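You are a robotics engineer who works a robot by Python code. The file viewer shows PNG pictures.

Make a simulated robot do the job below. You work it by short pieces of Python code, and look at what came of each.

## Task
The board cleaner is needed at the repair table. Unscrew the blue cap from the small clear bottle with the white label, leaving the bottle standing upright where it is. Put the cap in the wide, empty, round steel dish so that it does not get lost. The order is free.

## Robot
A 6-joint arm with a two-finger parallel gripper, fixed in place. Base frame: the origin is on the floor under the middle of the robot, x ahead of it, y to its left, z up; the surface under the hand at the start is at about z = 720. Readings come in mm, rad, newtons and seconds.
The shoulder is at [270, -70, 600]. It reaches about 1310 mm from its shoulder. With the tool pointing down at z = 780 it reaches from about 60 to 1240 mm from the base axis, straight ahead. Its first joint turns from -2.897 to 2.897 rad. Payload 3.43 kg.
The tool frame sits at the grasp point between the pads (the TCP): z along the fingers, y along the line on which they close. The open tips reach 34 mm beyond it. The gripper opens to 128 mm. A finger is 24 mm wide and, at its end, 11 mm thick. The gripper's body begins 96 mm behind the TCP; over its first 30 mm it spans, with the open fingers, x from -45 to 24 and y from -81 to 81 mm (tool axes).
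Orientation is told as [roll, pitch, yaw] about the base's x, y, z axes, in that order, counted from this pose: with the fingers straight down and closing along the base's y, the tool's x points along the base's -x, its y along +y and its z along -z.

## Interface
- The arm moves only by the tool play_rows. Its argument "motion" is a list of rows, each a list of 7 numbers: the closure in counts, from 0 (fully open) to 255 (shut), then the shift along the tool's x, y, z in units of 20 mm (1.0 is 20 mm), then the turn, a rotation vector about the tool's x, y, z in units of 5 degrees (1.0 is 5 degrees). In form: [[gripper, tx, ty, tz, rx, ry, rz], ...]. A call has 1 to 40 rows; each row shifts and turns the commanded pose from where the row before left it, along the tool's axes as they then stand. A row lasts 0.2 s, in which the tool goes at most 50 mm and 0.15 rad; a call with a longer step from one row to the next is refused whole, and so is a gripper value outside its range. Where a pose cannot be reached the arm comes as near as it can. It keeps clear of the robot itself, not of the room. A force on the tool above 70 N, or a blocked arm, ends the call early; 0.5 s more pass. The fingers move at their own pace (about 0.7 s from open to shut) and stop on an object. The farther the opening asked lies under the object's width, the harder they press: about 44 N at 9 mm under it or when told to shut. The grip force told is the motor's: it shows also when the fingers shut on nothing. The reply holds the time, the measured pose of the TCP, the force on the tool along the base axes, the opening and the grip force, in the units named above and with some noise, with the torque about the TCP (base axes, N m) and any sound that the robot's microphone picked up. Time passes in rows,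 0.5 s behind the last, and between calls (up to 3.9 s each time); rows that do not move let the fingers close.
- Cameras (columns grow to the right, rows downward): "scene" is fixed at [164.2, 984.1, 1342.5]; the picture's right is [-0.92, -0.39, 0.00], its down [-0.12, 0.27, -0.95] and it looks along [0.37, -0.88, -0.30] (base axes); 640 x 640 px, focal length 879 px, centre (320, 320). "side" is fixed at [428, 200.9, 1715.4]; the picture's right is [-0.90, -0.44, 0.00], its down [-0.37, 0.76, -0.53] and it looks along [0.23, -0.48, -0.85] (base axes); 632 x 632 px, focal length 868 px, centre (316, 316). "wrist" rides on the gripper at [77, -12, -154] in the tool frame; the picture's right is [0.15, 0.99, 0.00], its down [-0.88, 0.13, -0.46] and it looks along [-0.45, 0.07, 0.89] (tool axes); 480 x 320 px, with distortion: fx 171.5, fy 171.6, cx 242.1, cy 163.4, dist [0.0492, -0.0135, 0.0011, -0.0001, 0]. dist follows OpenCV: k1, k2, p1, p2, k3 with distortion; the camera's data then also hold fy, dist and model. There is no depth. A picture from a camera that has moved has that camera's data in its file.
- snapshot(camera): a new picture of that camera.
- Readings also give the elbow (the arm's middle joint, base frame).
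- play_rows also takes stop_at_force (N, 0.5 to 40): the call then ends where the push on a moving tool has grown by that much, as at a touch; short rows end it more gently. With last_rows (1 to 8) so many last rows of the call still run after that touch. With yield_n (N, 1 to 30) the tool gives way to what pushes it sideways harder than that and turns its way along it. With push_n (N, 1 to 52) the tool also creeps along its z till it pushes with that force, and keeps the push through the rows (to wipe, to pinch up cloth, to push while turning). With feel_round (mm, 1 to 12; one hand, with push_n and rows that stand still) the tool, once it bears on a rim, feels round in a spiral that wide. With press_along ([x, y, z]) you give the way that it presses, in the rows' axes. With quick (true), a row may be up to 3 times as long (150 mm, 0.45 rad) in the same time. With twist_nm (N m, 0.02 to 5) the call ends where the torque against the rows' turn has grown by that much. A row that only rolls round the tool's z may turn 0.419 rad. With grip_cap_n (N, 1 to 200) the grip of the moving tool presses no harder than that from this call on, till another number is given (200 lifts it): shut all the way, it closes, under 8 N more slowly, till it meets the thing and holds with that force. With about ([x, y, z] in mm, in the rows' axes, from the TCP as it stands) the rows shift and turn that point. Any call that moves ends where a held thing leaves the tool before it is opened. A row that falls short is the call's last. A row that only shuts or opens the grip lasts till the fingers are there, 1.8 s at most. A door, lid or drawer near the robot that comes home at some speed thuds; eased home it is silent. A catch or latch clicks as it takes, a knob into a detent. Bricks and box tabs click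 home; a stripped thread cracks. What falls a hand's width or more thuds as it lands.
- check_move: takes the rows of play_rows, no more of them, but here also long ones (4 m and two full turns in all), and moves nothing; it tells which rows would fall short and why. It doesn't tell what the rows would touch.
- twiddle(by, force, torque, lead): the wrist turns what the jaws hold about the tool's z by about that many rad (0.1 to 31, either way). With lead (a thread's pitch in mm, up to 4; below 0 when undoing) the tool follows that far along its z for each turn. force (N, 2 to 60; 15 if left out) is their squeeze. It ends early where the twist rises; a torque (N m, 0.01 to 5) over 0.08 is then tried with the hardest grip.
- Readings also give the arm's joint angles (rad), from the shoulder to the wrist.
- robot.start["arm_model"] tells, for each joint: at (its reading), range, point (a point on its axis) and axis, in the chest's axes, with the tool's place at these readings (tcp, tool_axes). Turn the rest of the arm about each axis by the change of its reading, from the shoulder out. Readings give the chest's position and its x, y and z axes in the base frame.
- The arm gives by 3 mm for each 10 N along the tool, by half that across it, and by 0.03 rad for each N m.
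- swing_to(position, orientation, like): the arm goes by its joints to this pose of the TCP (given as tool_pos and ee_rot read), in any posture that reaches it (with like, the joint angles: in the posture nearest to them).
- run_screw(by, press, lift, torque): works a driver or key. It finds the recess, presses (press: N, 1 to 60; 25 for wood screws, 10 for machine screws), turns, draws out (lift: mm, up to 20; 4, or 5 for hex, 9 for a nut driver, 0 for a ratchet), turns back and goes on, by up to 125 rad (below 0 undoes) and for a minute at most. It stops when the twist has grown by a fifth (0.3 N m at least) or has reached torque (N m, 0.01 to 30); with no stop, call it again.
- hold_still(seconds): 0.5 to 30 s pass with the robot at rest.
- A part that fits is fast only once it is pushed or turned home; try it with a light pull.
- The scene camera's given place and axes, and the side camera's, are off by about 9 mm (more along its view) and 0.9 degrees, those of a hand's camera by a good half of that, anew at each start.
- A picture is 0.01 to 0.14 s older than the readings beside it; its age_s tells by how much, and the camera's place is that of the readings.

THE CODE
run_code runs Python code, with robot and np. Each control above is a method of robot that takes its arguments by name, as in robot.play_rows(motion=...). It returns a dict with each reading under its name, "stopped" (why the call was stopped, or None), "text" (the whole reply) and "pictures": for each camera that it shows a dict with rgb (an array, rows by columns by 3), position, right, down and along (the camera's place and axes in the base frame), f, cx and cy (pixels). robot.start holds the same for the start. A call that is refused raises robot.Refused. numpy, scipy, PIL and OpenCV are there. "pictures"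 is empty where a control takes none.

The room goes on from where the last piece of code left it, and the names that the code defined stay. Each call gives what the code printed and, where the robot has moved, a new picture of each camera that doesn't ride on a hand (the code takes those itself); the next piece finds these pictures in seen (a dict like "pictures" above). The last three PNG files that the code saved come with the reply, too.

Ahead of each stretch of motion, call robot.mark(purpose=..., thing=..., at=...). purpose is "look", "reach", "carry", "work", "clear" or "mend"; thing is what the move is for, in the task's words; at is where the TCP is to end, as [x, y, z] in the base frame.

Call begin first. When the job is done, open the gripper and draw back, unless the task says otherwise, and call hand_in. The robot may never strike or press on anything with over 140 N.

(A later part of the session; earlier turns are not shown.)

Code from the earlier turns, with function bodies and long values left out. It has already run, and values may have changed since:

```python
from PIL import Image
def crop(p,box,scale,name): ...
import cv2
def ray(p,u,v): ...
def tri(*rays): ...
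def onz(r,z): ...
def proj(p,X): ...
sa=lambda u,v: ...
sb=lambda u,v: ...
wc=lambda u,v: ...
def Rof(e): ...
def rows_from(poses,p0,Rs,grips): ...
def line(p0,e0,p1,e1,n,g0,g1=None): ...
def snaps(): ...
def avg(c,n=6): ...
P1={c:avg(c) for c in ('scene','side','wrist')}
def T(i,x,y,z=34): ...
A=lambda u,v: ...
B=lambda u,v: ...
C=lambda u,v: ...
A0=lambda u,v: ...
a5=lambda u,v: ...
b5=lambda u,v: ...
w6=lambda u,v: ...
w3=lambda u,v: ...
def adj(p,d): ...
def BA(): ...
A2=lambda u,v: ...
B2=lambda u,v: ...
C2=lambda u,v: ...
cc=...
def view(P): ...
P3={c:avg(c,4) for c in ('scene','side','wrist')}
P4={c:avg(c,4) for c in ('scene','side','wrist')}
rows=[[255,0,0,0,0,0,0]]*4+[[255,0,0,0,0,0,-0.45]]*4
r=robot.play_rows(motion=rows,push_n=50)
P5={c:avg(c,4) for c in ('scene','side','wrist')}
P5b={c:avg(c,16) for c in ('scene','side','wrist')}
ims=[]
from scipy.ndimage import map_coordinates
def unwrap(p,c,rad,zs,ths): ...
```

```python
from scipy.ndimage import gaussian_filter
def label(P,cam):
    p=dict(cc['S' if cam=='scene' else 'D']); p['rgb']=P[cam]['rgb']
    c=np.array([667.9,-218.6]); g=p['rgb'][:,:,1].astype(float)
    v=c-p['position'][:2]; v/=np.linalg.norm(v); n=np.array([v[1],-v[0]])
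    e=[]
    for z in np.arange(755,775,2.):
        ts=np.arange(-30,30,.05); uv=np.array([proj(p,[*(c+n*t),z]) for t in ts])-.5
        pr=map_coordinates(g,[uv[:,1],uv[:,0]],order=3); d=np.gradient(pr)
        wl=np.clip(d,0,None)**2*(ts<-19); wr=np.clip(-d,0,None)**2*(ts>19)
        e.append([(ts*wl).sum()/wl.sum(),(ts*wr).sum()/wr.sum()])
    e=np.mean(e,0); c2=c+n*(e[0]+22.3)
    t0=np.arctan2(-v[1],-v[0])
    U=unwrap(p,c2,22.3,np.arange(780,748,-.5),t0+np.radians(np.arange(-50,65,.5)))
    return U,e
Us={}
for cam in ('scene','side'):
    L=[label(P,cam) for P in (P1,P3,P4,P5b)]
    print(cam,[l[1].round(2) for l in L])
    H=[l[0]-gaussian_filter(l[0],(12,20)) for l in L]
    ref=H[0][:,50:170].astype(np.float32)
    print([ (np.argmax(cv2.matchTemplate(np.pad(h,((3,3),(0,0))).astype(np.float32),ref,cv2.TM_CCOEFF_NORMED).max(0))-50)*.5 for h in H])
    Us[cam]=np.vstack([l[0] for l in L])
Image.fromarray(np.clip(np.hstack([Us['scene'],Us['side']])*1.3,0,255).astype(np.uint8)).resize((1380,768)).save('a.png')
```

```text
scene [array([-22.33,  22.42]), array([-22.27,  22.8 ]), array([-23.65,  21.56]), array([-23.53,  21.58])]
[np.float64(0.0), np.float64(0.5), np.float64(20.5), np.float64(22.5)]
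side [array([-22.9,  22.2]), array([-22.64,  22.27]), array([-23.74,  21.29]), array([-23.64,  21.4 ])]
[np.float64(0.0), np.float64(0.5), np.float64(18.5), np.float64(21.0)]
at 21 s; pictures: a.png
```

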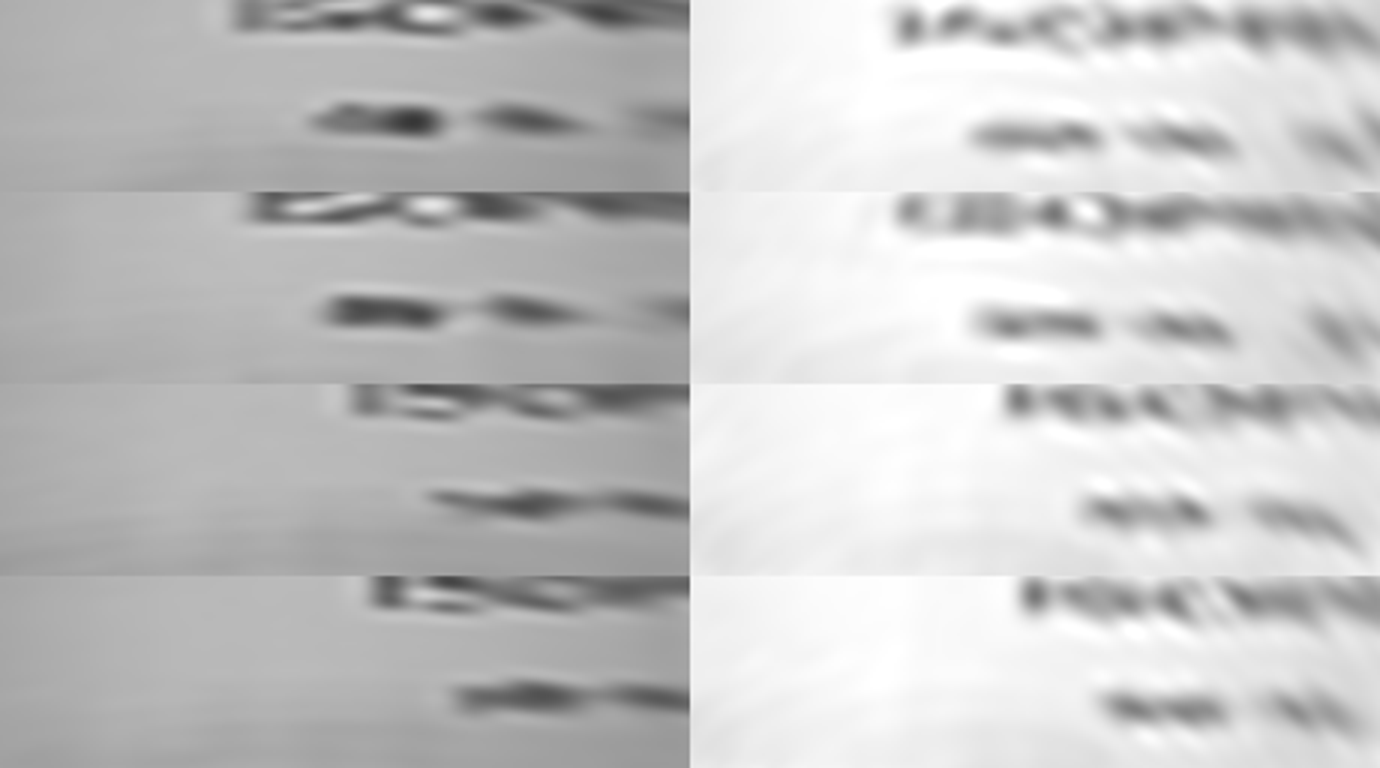

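```python
def ang(P):
    out=[]
    for cam in ('scene','side'):
        L=[label(Q,cam) for Q in (P1,P)]
        H=[l[0]-gaussian_filter(l[0],(12,20)) for l in L]
        ref=H[0][:,60:155].astype(np.float32)
        out.append((float((np.argmax(cv2.matchTemplate(np.pad(H[1],((3,3),(0,0))).astype(np.float32),ref,cv2.TM_CCOEFF_NORMED).max(0))-60)*.5),L[1][1].round(1)))
    return out
rows=[[255,0,0,0,0,0,0]]*2+[[255,0,0,0,0,0,-0.6]]*4
r=robot.play_rows(motion=rows,push_n=42); print(r['text']); r6=r
P6={c:avg(c,4) for c in ('scene','side','wrist')}; view(P6); print(ang(P5b),ang(P6))
```

```text
t: 22.5
tool_pos: [668.5, -218.0, 858.0]
ee_rot: [0.007, 0.005, -2.414]
contact_force: [0.8, -0.1, 43.8]
wrist_torque: [0.04, -0.07, -0.31]
opening: 24.6
grip_force: 39.6
joint angles: [0.358, -0.188, 0.0, 1.976, 0.003, 1.346, 2.056]
elbow: [209.4, -46.5, 1171.1]
joints allow a turn about the tool's z of: [0.873, -5.061]
chest position: [270.8, -0.2, 599.0]
chest axes: [[1.0, 0.0, -0.0002], [0.0, 1.0, 0.0003], [0.0002, -0.0003, 1.0]]
[(22.5, array([-23.5,  21.6])), (21.0, array([-23.6,  21.4]))] [(32.5, array([-23.7,  21.5])), (33.0, array([-23.9,  21.1]))]
at 22 s; pictures: scene, side, a.png, b.png, c.png
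```

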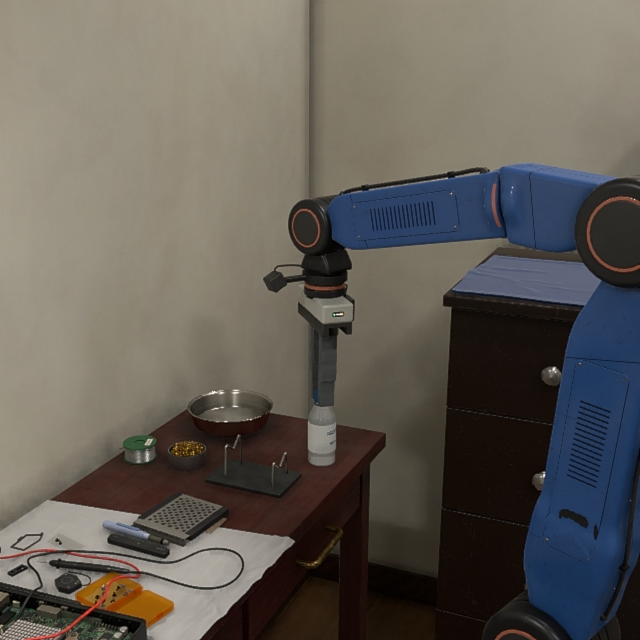

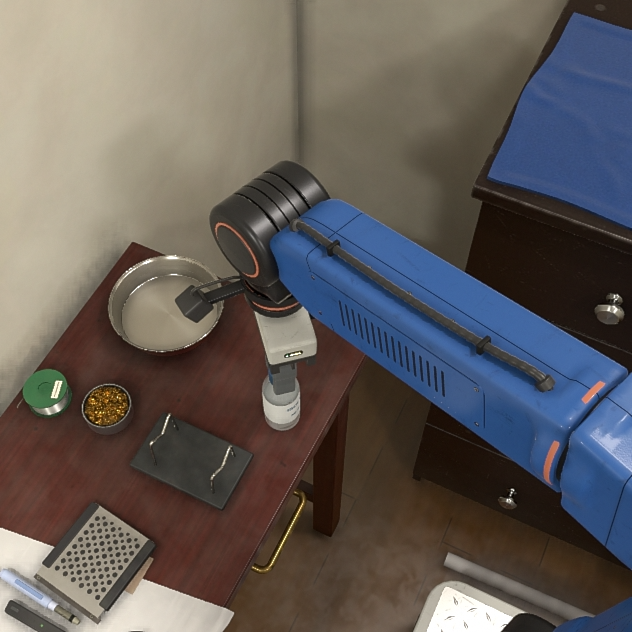

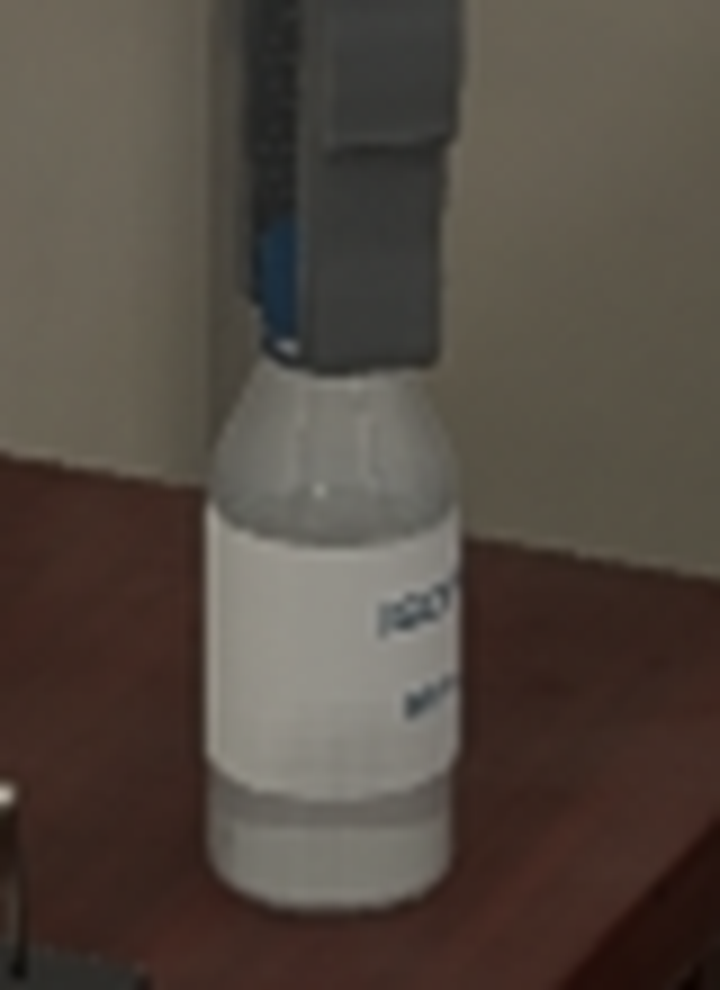

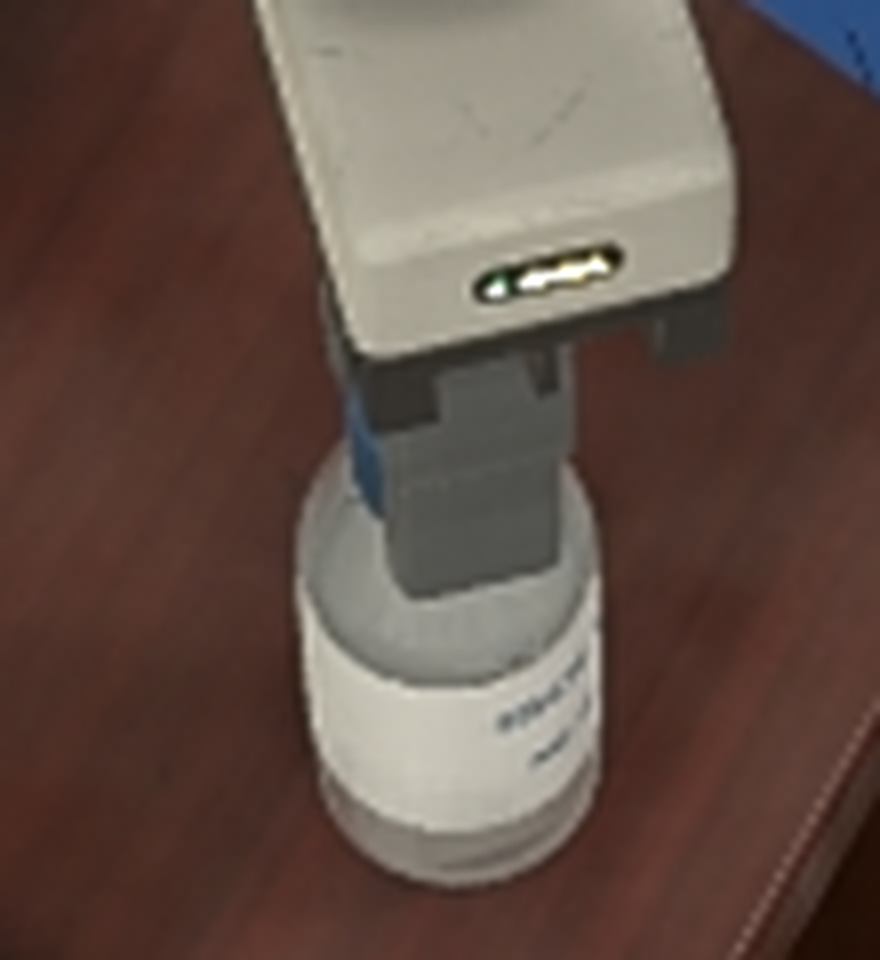

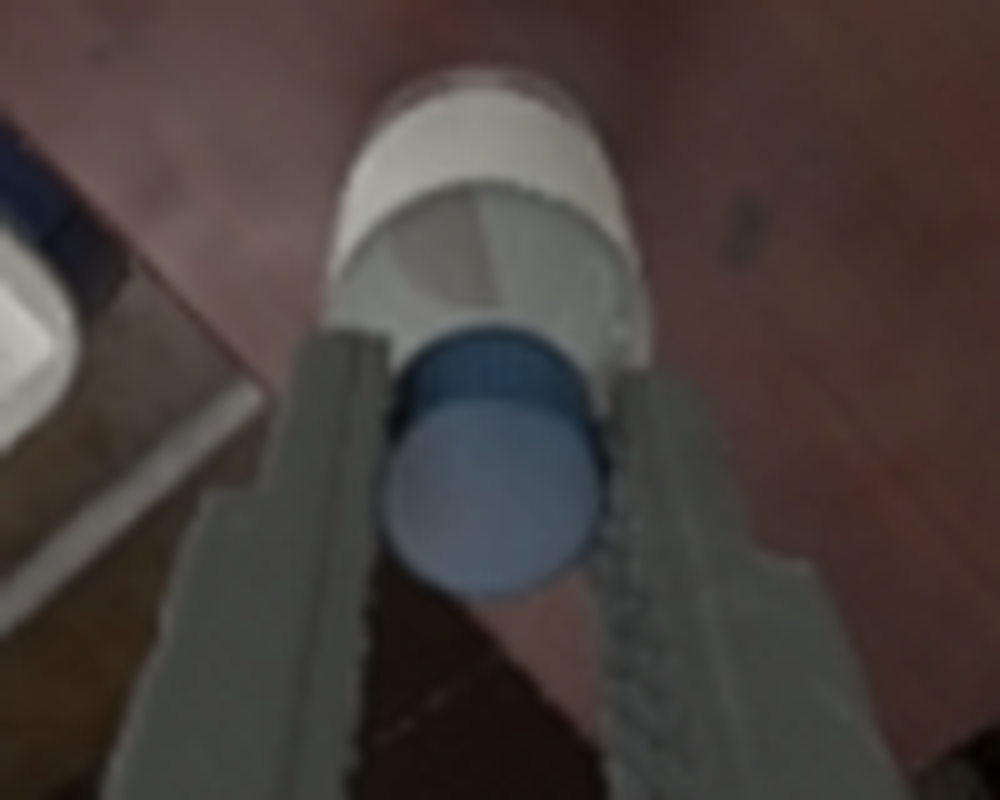

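```python
robot.mark(purpose='mend',thing='small clear bottle, turned along with its cap',at=[668.5,-218,858.5])
rows=[[255,0,0,0,0,0,0]]*3+[[255,0,0,0,0,0,a] for a in (0.8,1.6,2.1,2.1,1.6,0.8)]
r=robot.play_rows(motion=rows,push_n=4); print(r['text']); r7=r
P7={c:avg(c,4) for c in ('scene','side','wrist')}; view(P7); print(ang(P7))
```

```text
t: 24.7
tool_pos: [668.6, -218.4, 858.2]
ee_rot: [0.003, 0.002, 3.091]
contact_force: [1.5, 0.1, 4.6]
wrist_torque: [-0.05, -0.16, 0.08]
opening: 24.6
grip_force: 39.3
joint angles: [0.354, -0.188, 0.0, 1.972, -0.003, 1.353, 2.836]
elbow: [211.6, -49.5, 1171.7]
joints allow a turn about the tool's z of: [0.175, -5.76]
chest position: [271.4, 0.1, 598.8]
chest axes: [[1.0, 0.0, -0.0013], [0.0, 1.0, 0.0008], [0.0013, -0.0008, 1.0]]
[(-9.0, array([-23.5,  21.7])), (-11.0, array([-23.4,  21.8]))]
at 25 s; pictures: scene, side, a.png, b.png, c.png
```

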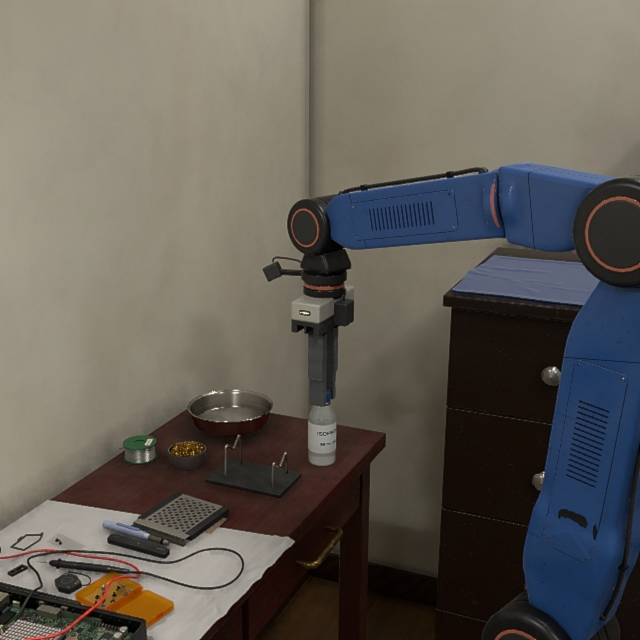

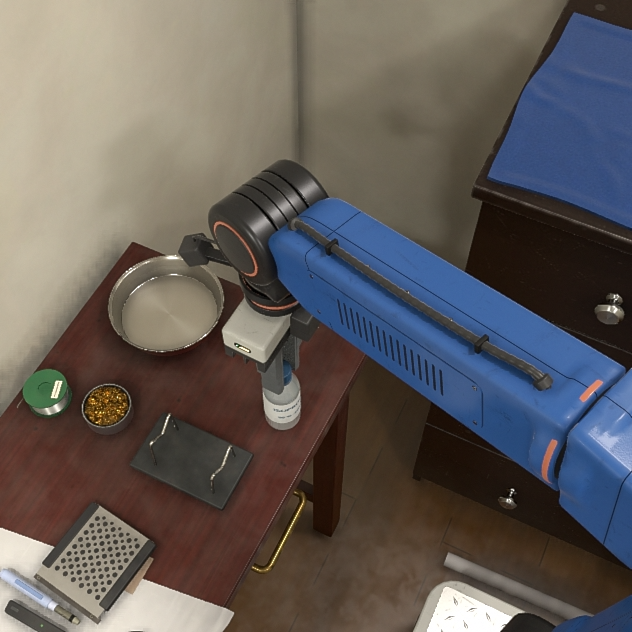

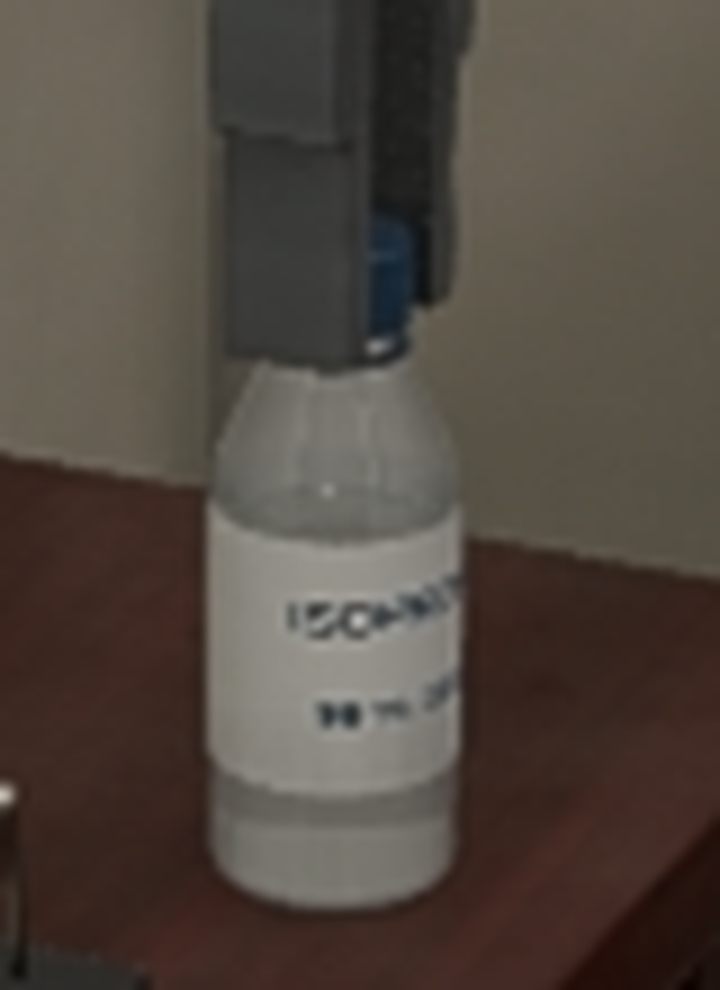

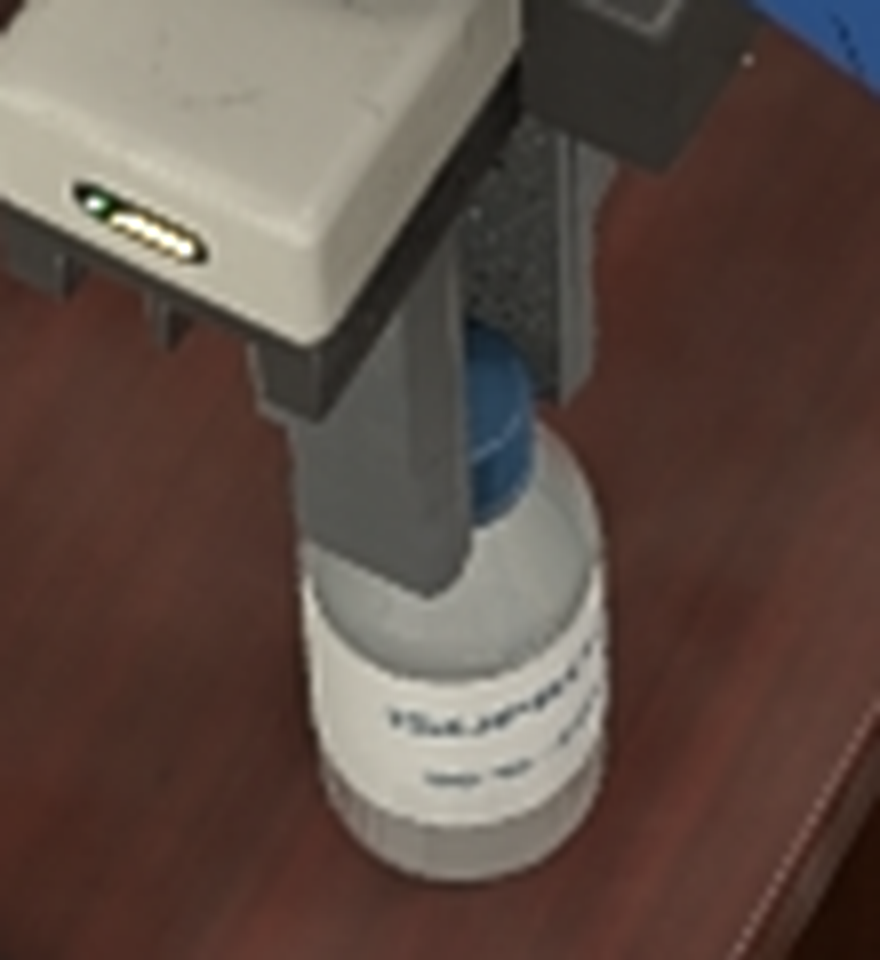

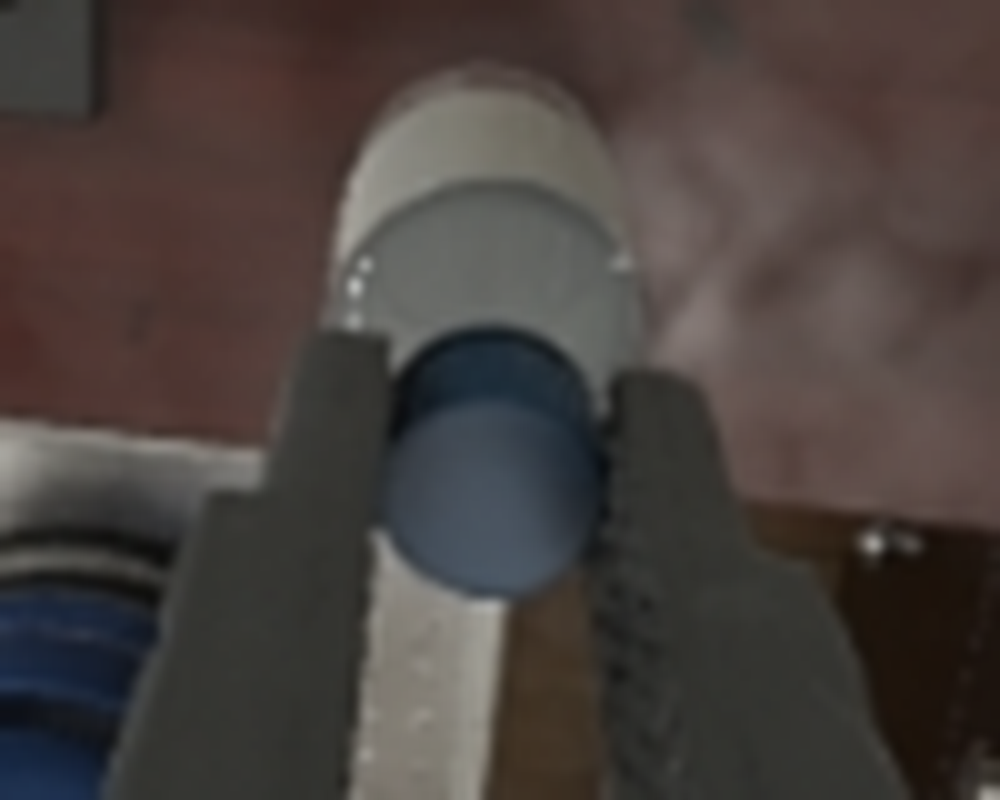

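```python
robot.mark(purpose='reach',thing='top of the blue cap',at=[668.7,-218.6,876])
rows=[[255,0,0,-0.04,0,0,0],[186,0,0,0,0,0,0],[186,0,0,-0.3,0,0,0],[186,0,0,-0.45,0,0,0],[186,0,0,-0.3,0,0,0],[186,0,0,0,0,0,0],[225,0,0,0,0,0,0]]
r=robot.play_rows(motion=rows); print(r['text']); r8=r
P8={c:avg(c,4) for c in ('scene','side','wrist')}; view(P8); print(ang(P8))
```

```text
t: 27.1
tool_pos: [667.9, -218.2, 879.3]
ee_rot: [0.001, 0.001, 3.09]
contact_force: [-0.3, -0.1, -1.2]
mean force: [-0.31, -0.27, 0.13]
wrist_torque: [0.02, 0.02, 0.01]
opening: 15.1
grip_force: 0.2
joint angles: [0.354, -0.194, 0.0, 1.932, -0.002, 1.398, 2.838]
elbow: [207.8, -45.0, 1169.5]
joints allow a turn about the tool's z of: [0.175, -5.76]
chest position: [271.4, 0.1, 598.7]
chest axes: [[1.0, 0.0, -0.0013], [0.0, 1.0, 0.0009], [0.0013, -0.0009, 1.0]]
[(-11.5, array([-22.3,  22.6])), (-12.0, array([-22.7,  22.2]))]
at 27 s; pictures: scene, side, a.png, b.png, c.png
```

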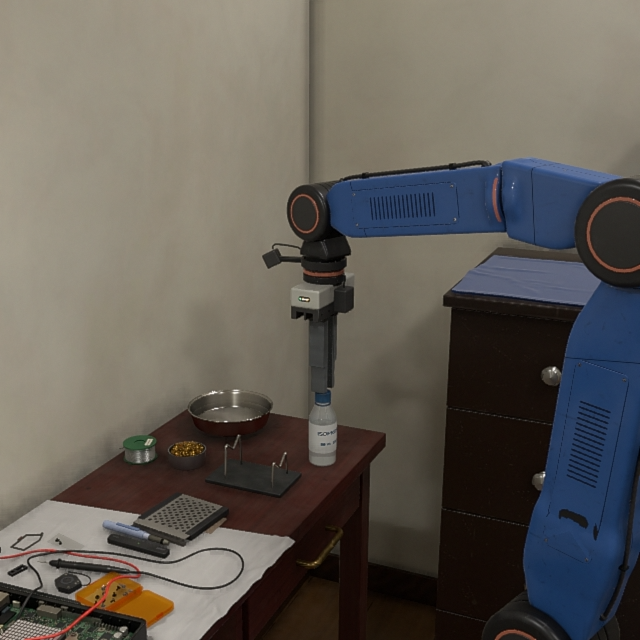

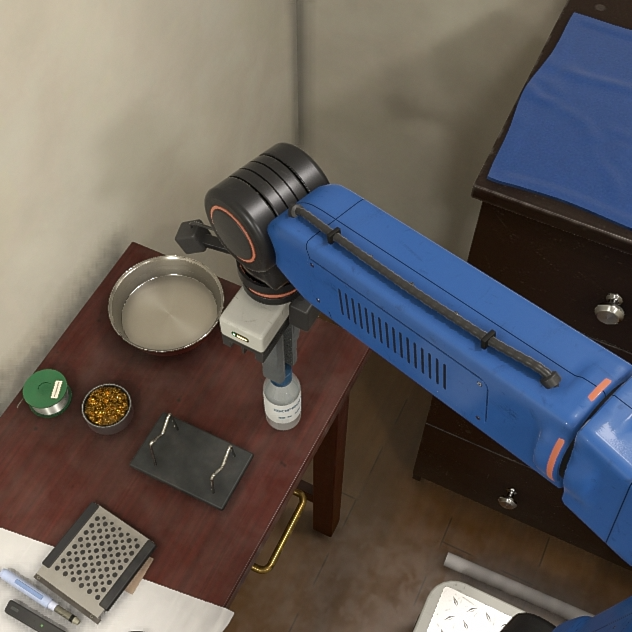

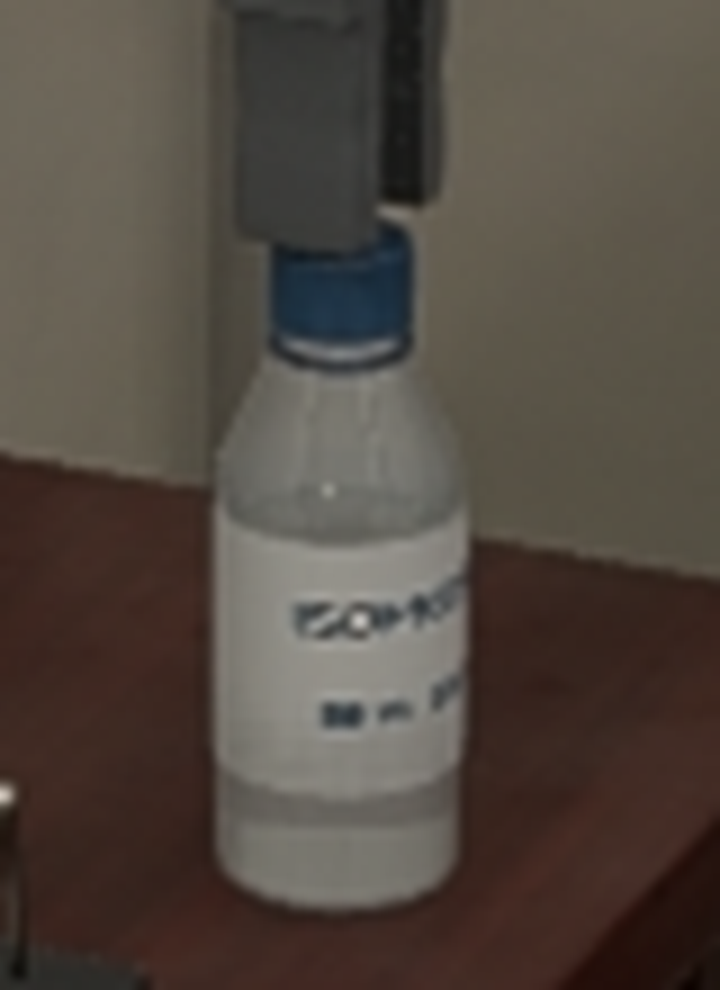

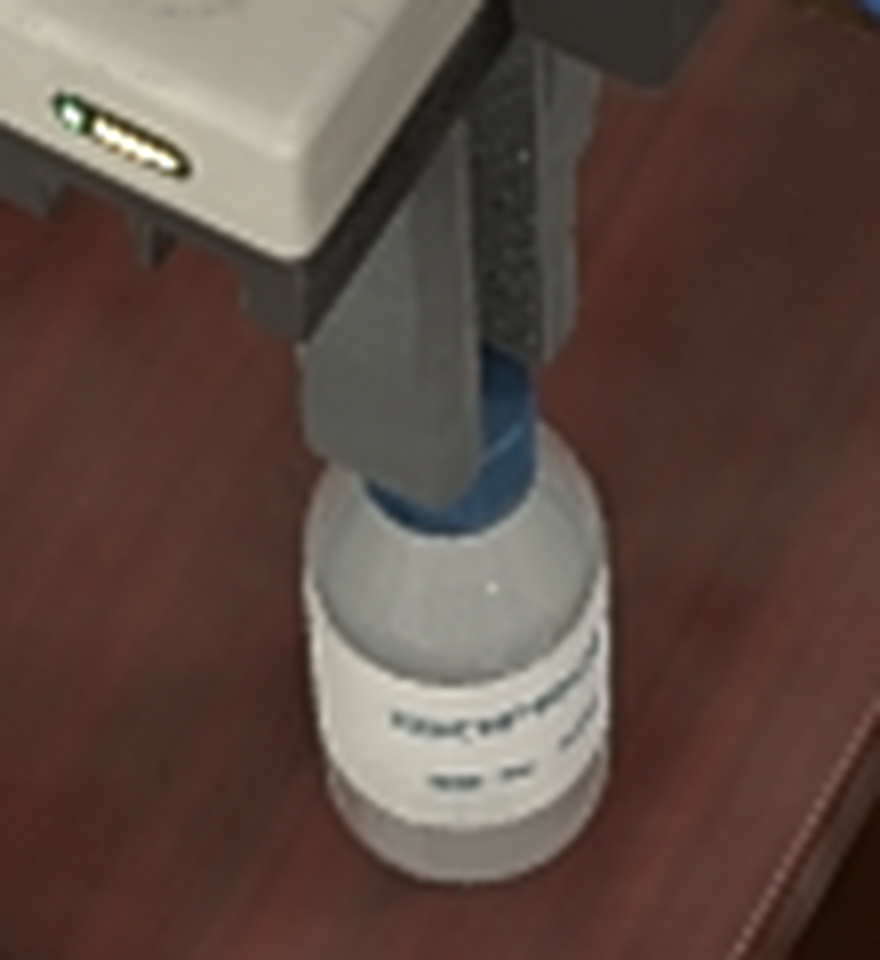

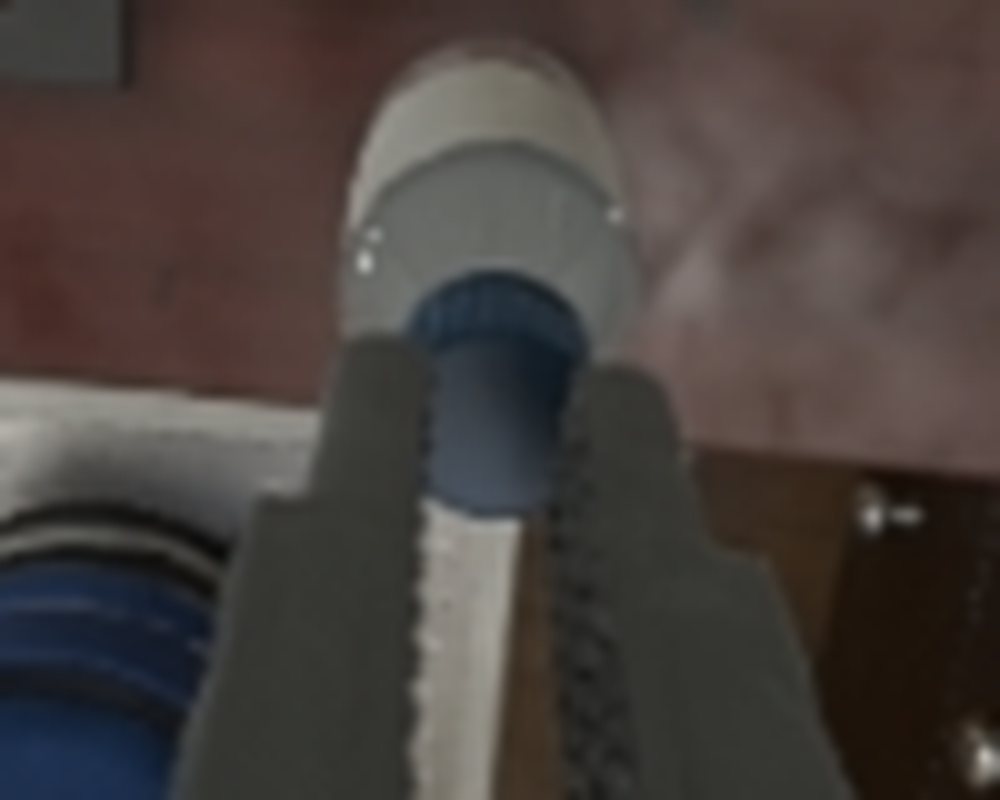

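```python
robot.mark(purpose='work',thing='blue cap of the small clear bottle',at=[668,-218.6,875])
r=robot.play_rows(motion=[[225,-0.01,0.015,0.15,0,0,0]]*2+[[225,0,0,0.1,0,0,0]]); print(r['tool_pos'],r['contact_force'])
if 3<r['contact_force'][2]<25:
    r=robot.play_rows(motion=[[225,0,0,0,0,0,0]]*6,push_n=52); print(r['text'])
r9=r
P9={c:avg(c,4) for c in ('scene','side','wrist')}; view(P9); print(ang(P9))
```

```text
[666.4, -218.8, 875.9] [1.2, 0.3, 12.8]
t: 29.3
tool_pos: [665.9, -218.6, 875.4]
ee_rot: [0.003, 0.013, 3.091]
contact_force: [0.5, 0.7, 52.8]
mean force: [0.02, 0.84, 40.79]
wrist_torque: [0.06, 0.04, -0.01]
opening: 15.1
grip_force: 0.0
joint angles: [0.358, -0.195, 0.0, 1.948, 0.0, 1.379, 2.836]
elbow: [208.1, -47.8, 1171.9]
joints allow a turn about the tool's z of: [0.175, -5.76]
chest position: [269.6, -0.5, 598.7]
chest axes: [[1.0, 0.0, 0.0001], [0.0, 1.0, 0.0001], [-0.0001, -0.0001, 1.0]]
[(-11.0, array([-22.3,  22.8])), (-11.5, array([-22.7,  22.3]))]
at 29 s; pictures: scene, side, a.png, b.png, c.png
```

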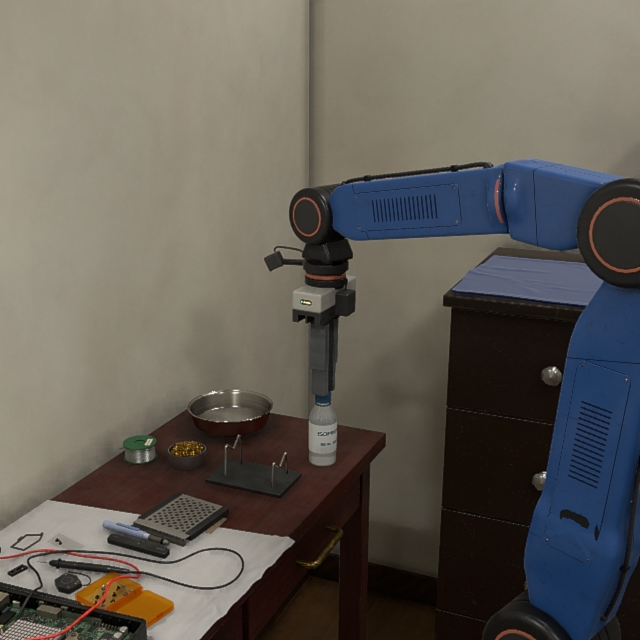

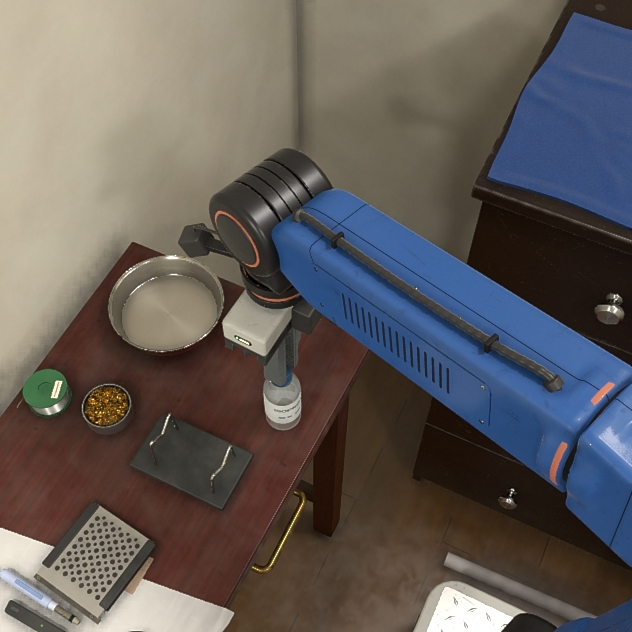

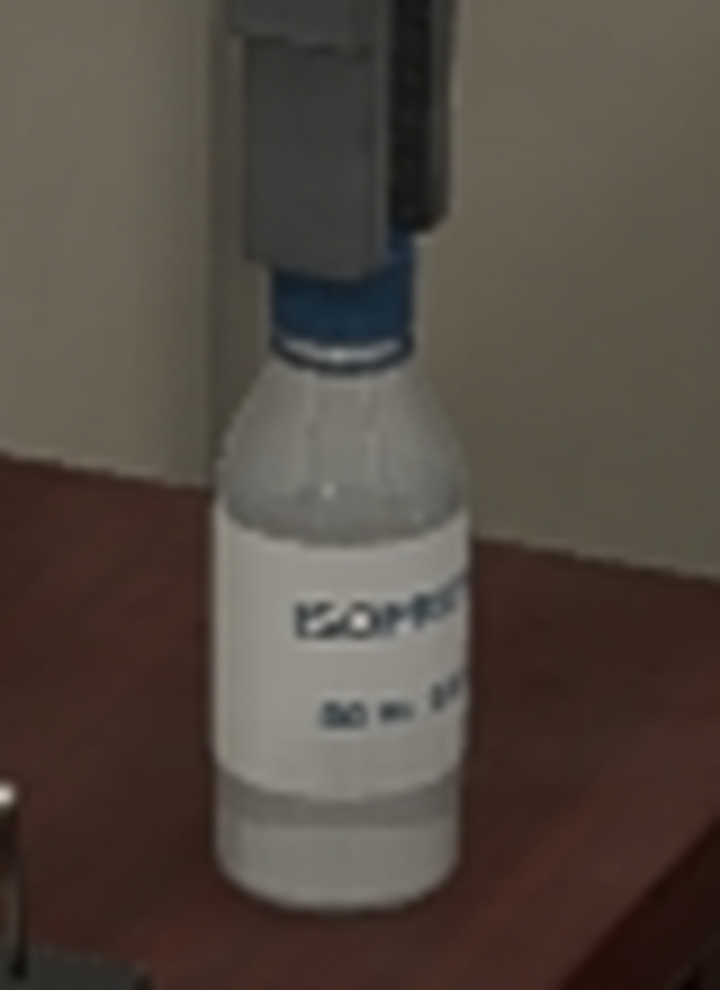

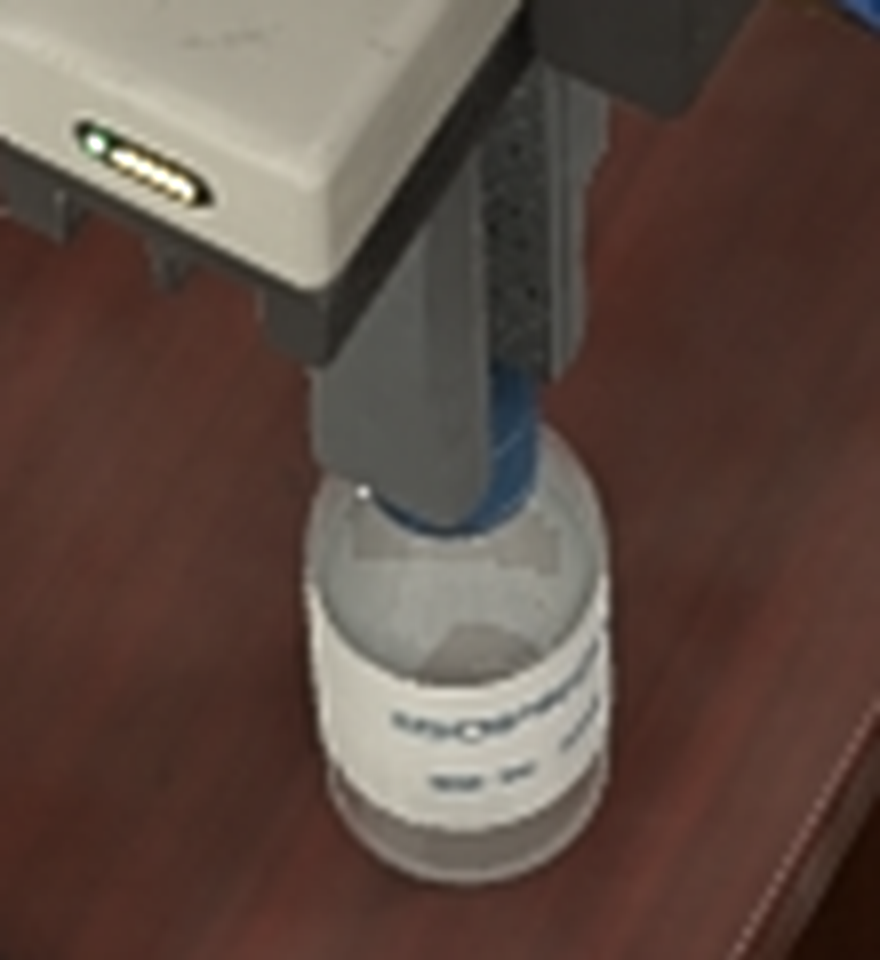

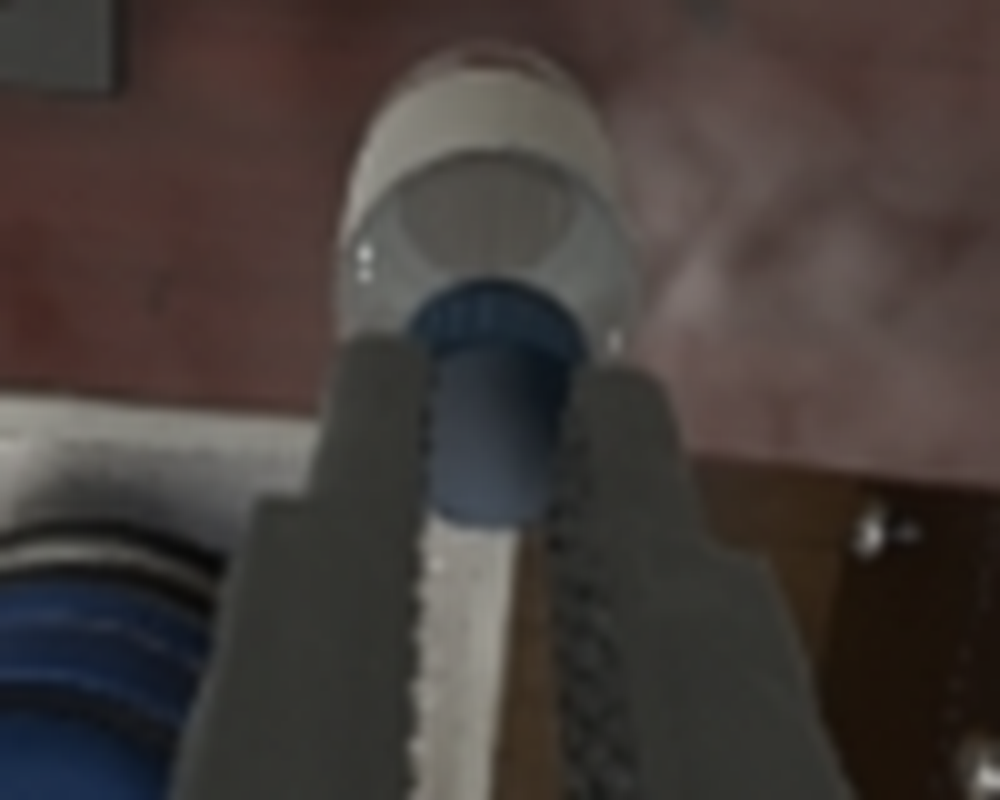

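```python
rows=[[225,0,0,0.05,0,0,0]]*3+[[225,0,0,0,0,0,-0.8]]*5
r=robot.play_rows(motion=rows,about=[1.2,0,0]); print(r['text']); r10=r
P10={c:avg(c,4) for c in ('scene','side','wrist')}; view(P10); print(ang(P10))
```

```text
t: 31.4
tool_pos: [666.2, -219.0, 874.8]
ee_rot: [0.003, 0.013, -2.847]
contact_force: [0.2, 1.6, 60.5]
wrist_torque: [0.13, 0.1, -0.25]
opening: 15.1
grip_force: 0.4
joint angles: [0.363, -0.194, 0.0, 1.946, 0.005, 1.379, 2.482]
elbow: [208.2, -47.7, 1168.4]
joints allow a turn about the tool's z of: [0.524, -5.411]
chest position: [269.5, -0.4, 598.7]
chest axes: [[1.0, 0.0, 0.0003], [0.0, 1.0, 0.0], [-0.0003, 0.0, 1.0]]
[(-8.5, array([-22.2,  22.9])), (-9.5, array([-22.6,  22.3]))]
at 31 s; pictures: scene, side, a.png, b.png, c.png
```

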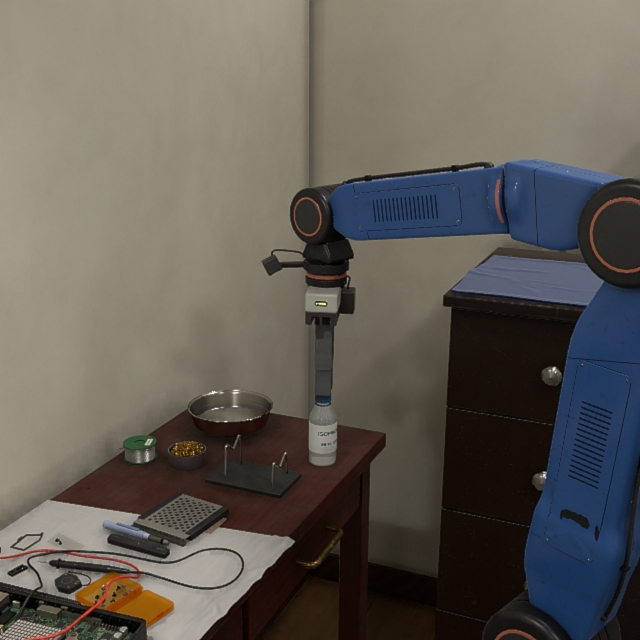

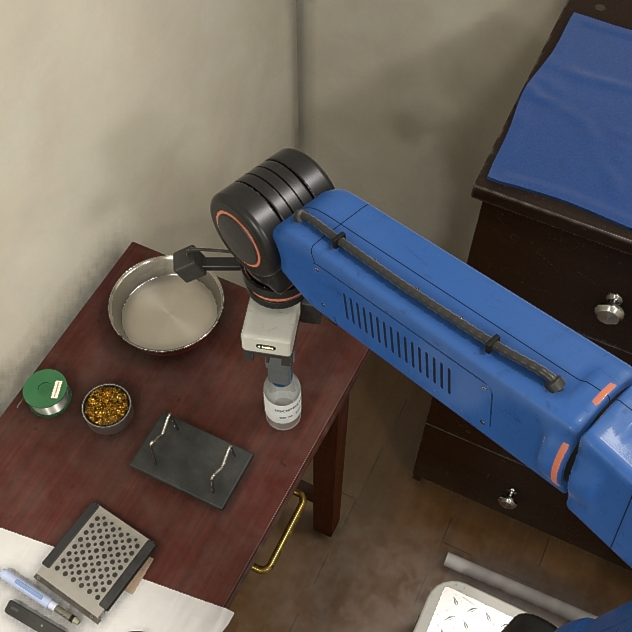

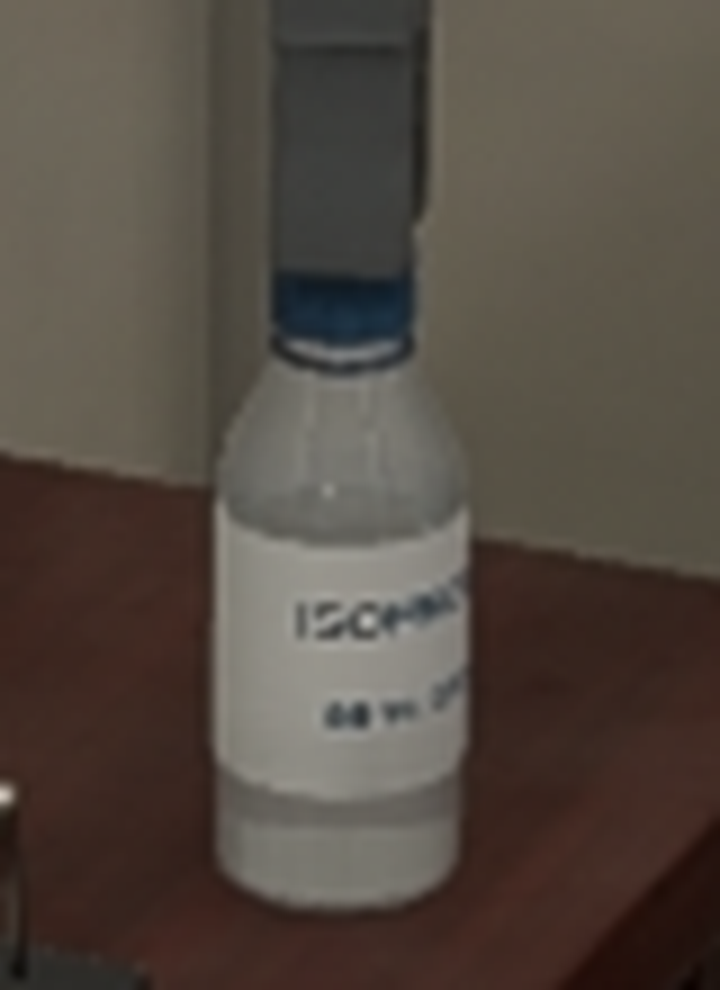

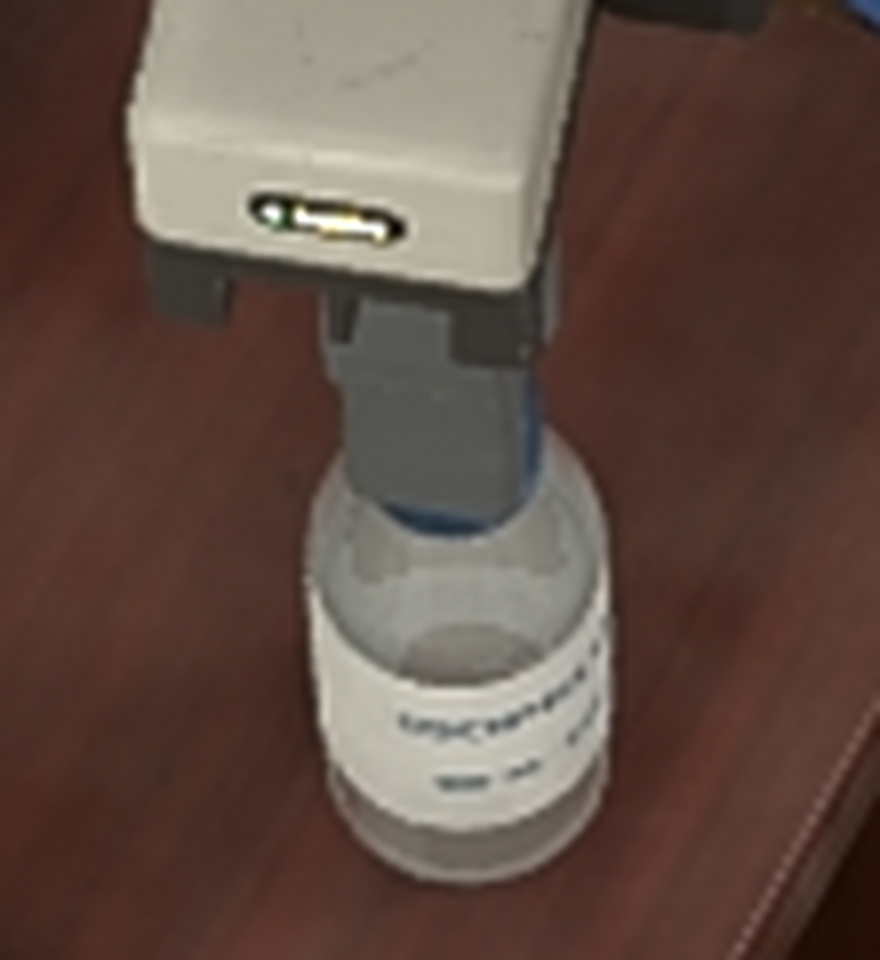

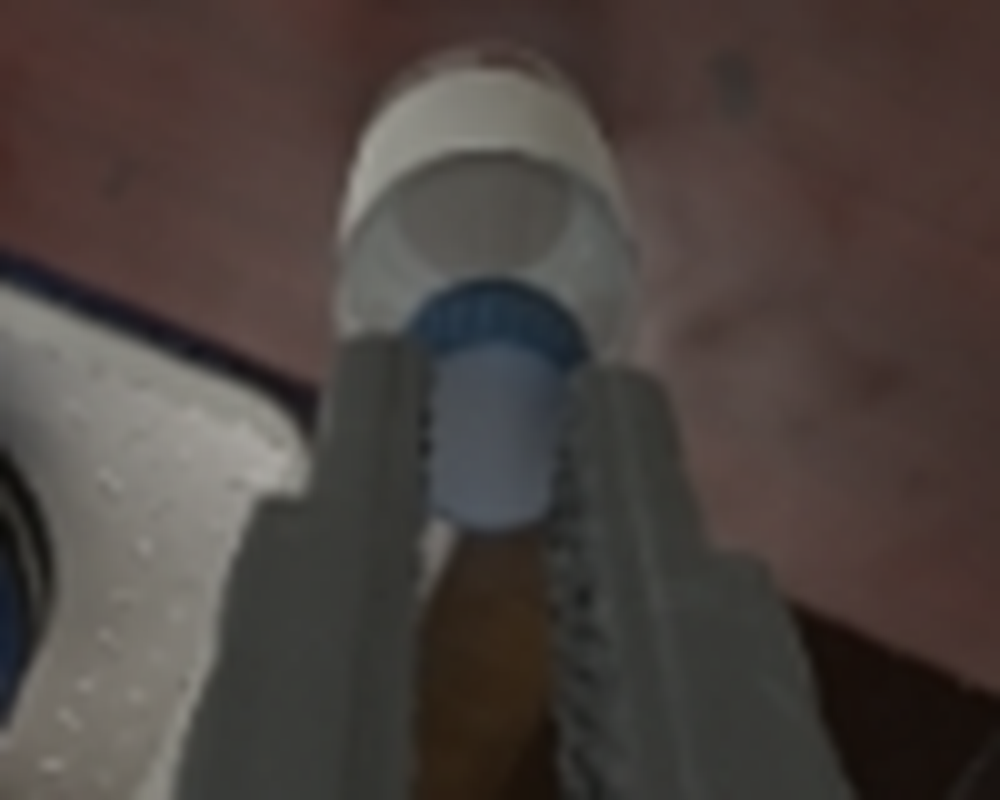

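```python
rows=[[225,0,0,-0.004,0,0,-1.5]]*6
r=robot.play_rows(motion=rows,about=[1.2,0,0]); print(r['text']); r11=r
P11={c:avg(c,6) for c in ('scene','side','wrist')}; view(P11); print(ang(P11))
def ribs(Ps,name='b.png'):
    ims=[]
    for P in Ps:
        a=P['wrist']['rgb'][134:168,228:260].astype(float)
        a=np.clip((a-15)*3.0,0,255).astype(np.uint8)
        ims.append(np.array(Image.fromarray(a).resize((32*12,34*12),Image.BICUBIC)))
    Image.fromarray(np.hstack(ims)).save(name)
ribs((P9,P10,P11))
```

```text
t: 32.9
tool_pos: [667.0, -220.4, 875.8]
ee_rot: [0.004, 0.003, -2.06]
contact_force: [-3.3, -0.6, 58.6]
wrist_torque: [0.09, 0.14, -0.11]
opening: 15.1
grip_force: 0.4
joint angles: [0.361, -0.19, 0.0, 1.941, 0.002, 1.386, 1.698]
elbow: [209.8, -47.8, 1171.4]
joints allow a turn about the tool's z of: [1.222, -4.712]
chest position: [269.5, -0.5, 598.7]
chest axes: [[1.0, 0.0, 0.0002], [0.0, 1.0, 0.0001], [-0.0002, -0.0001, 1.0]]
[(-8.5, array([-22.3,  22.8])), (-9.0, array([-22.7,  22.3]))]
at 33 s; pictures: scene, side, a.png, c.png, b.png
```

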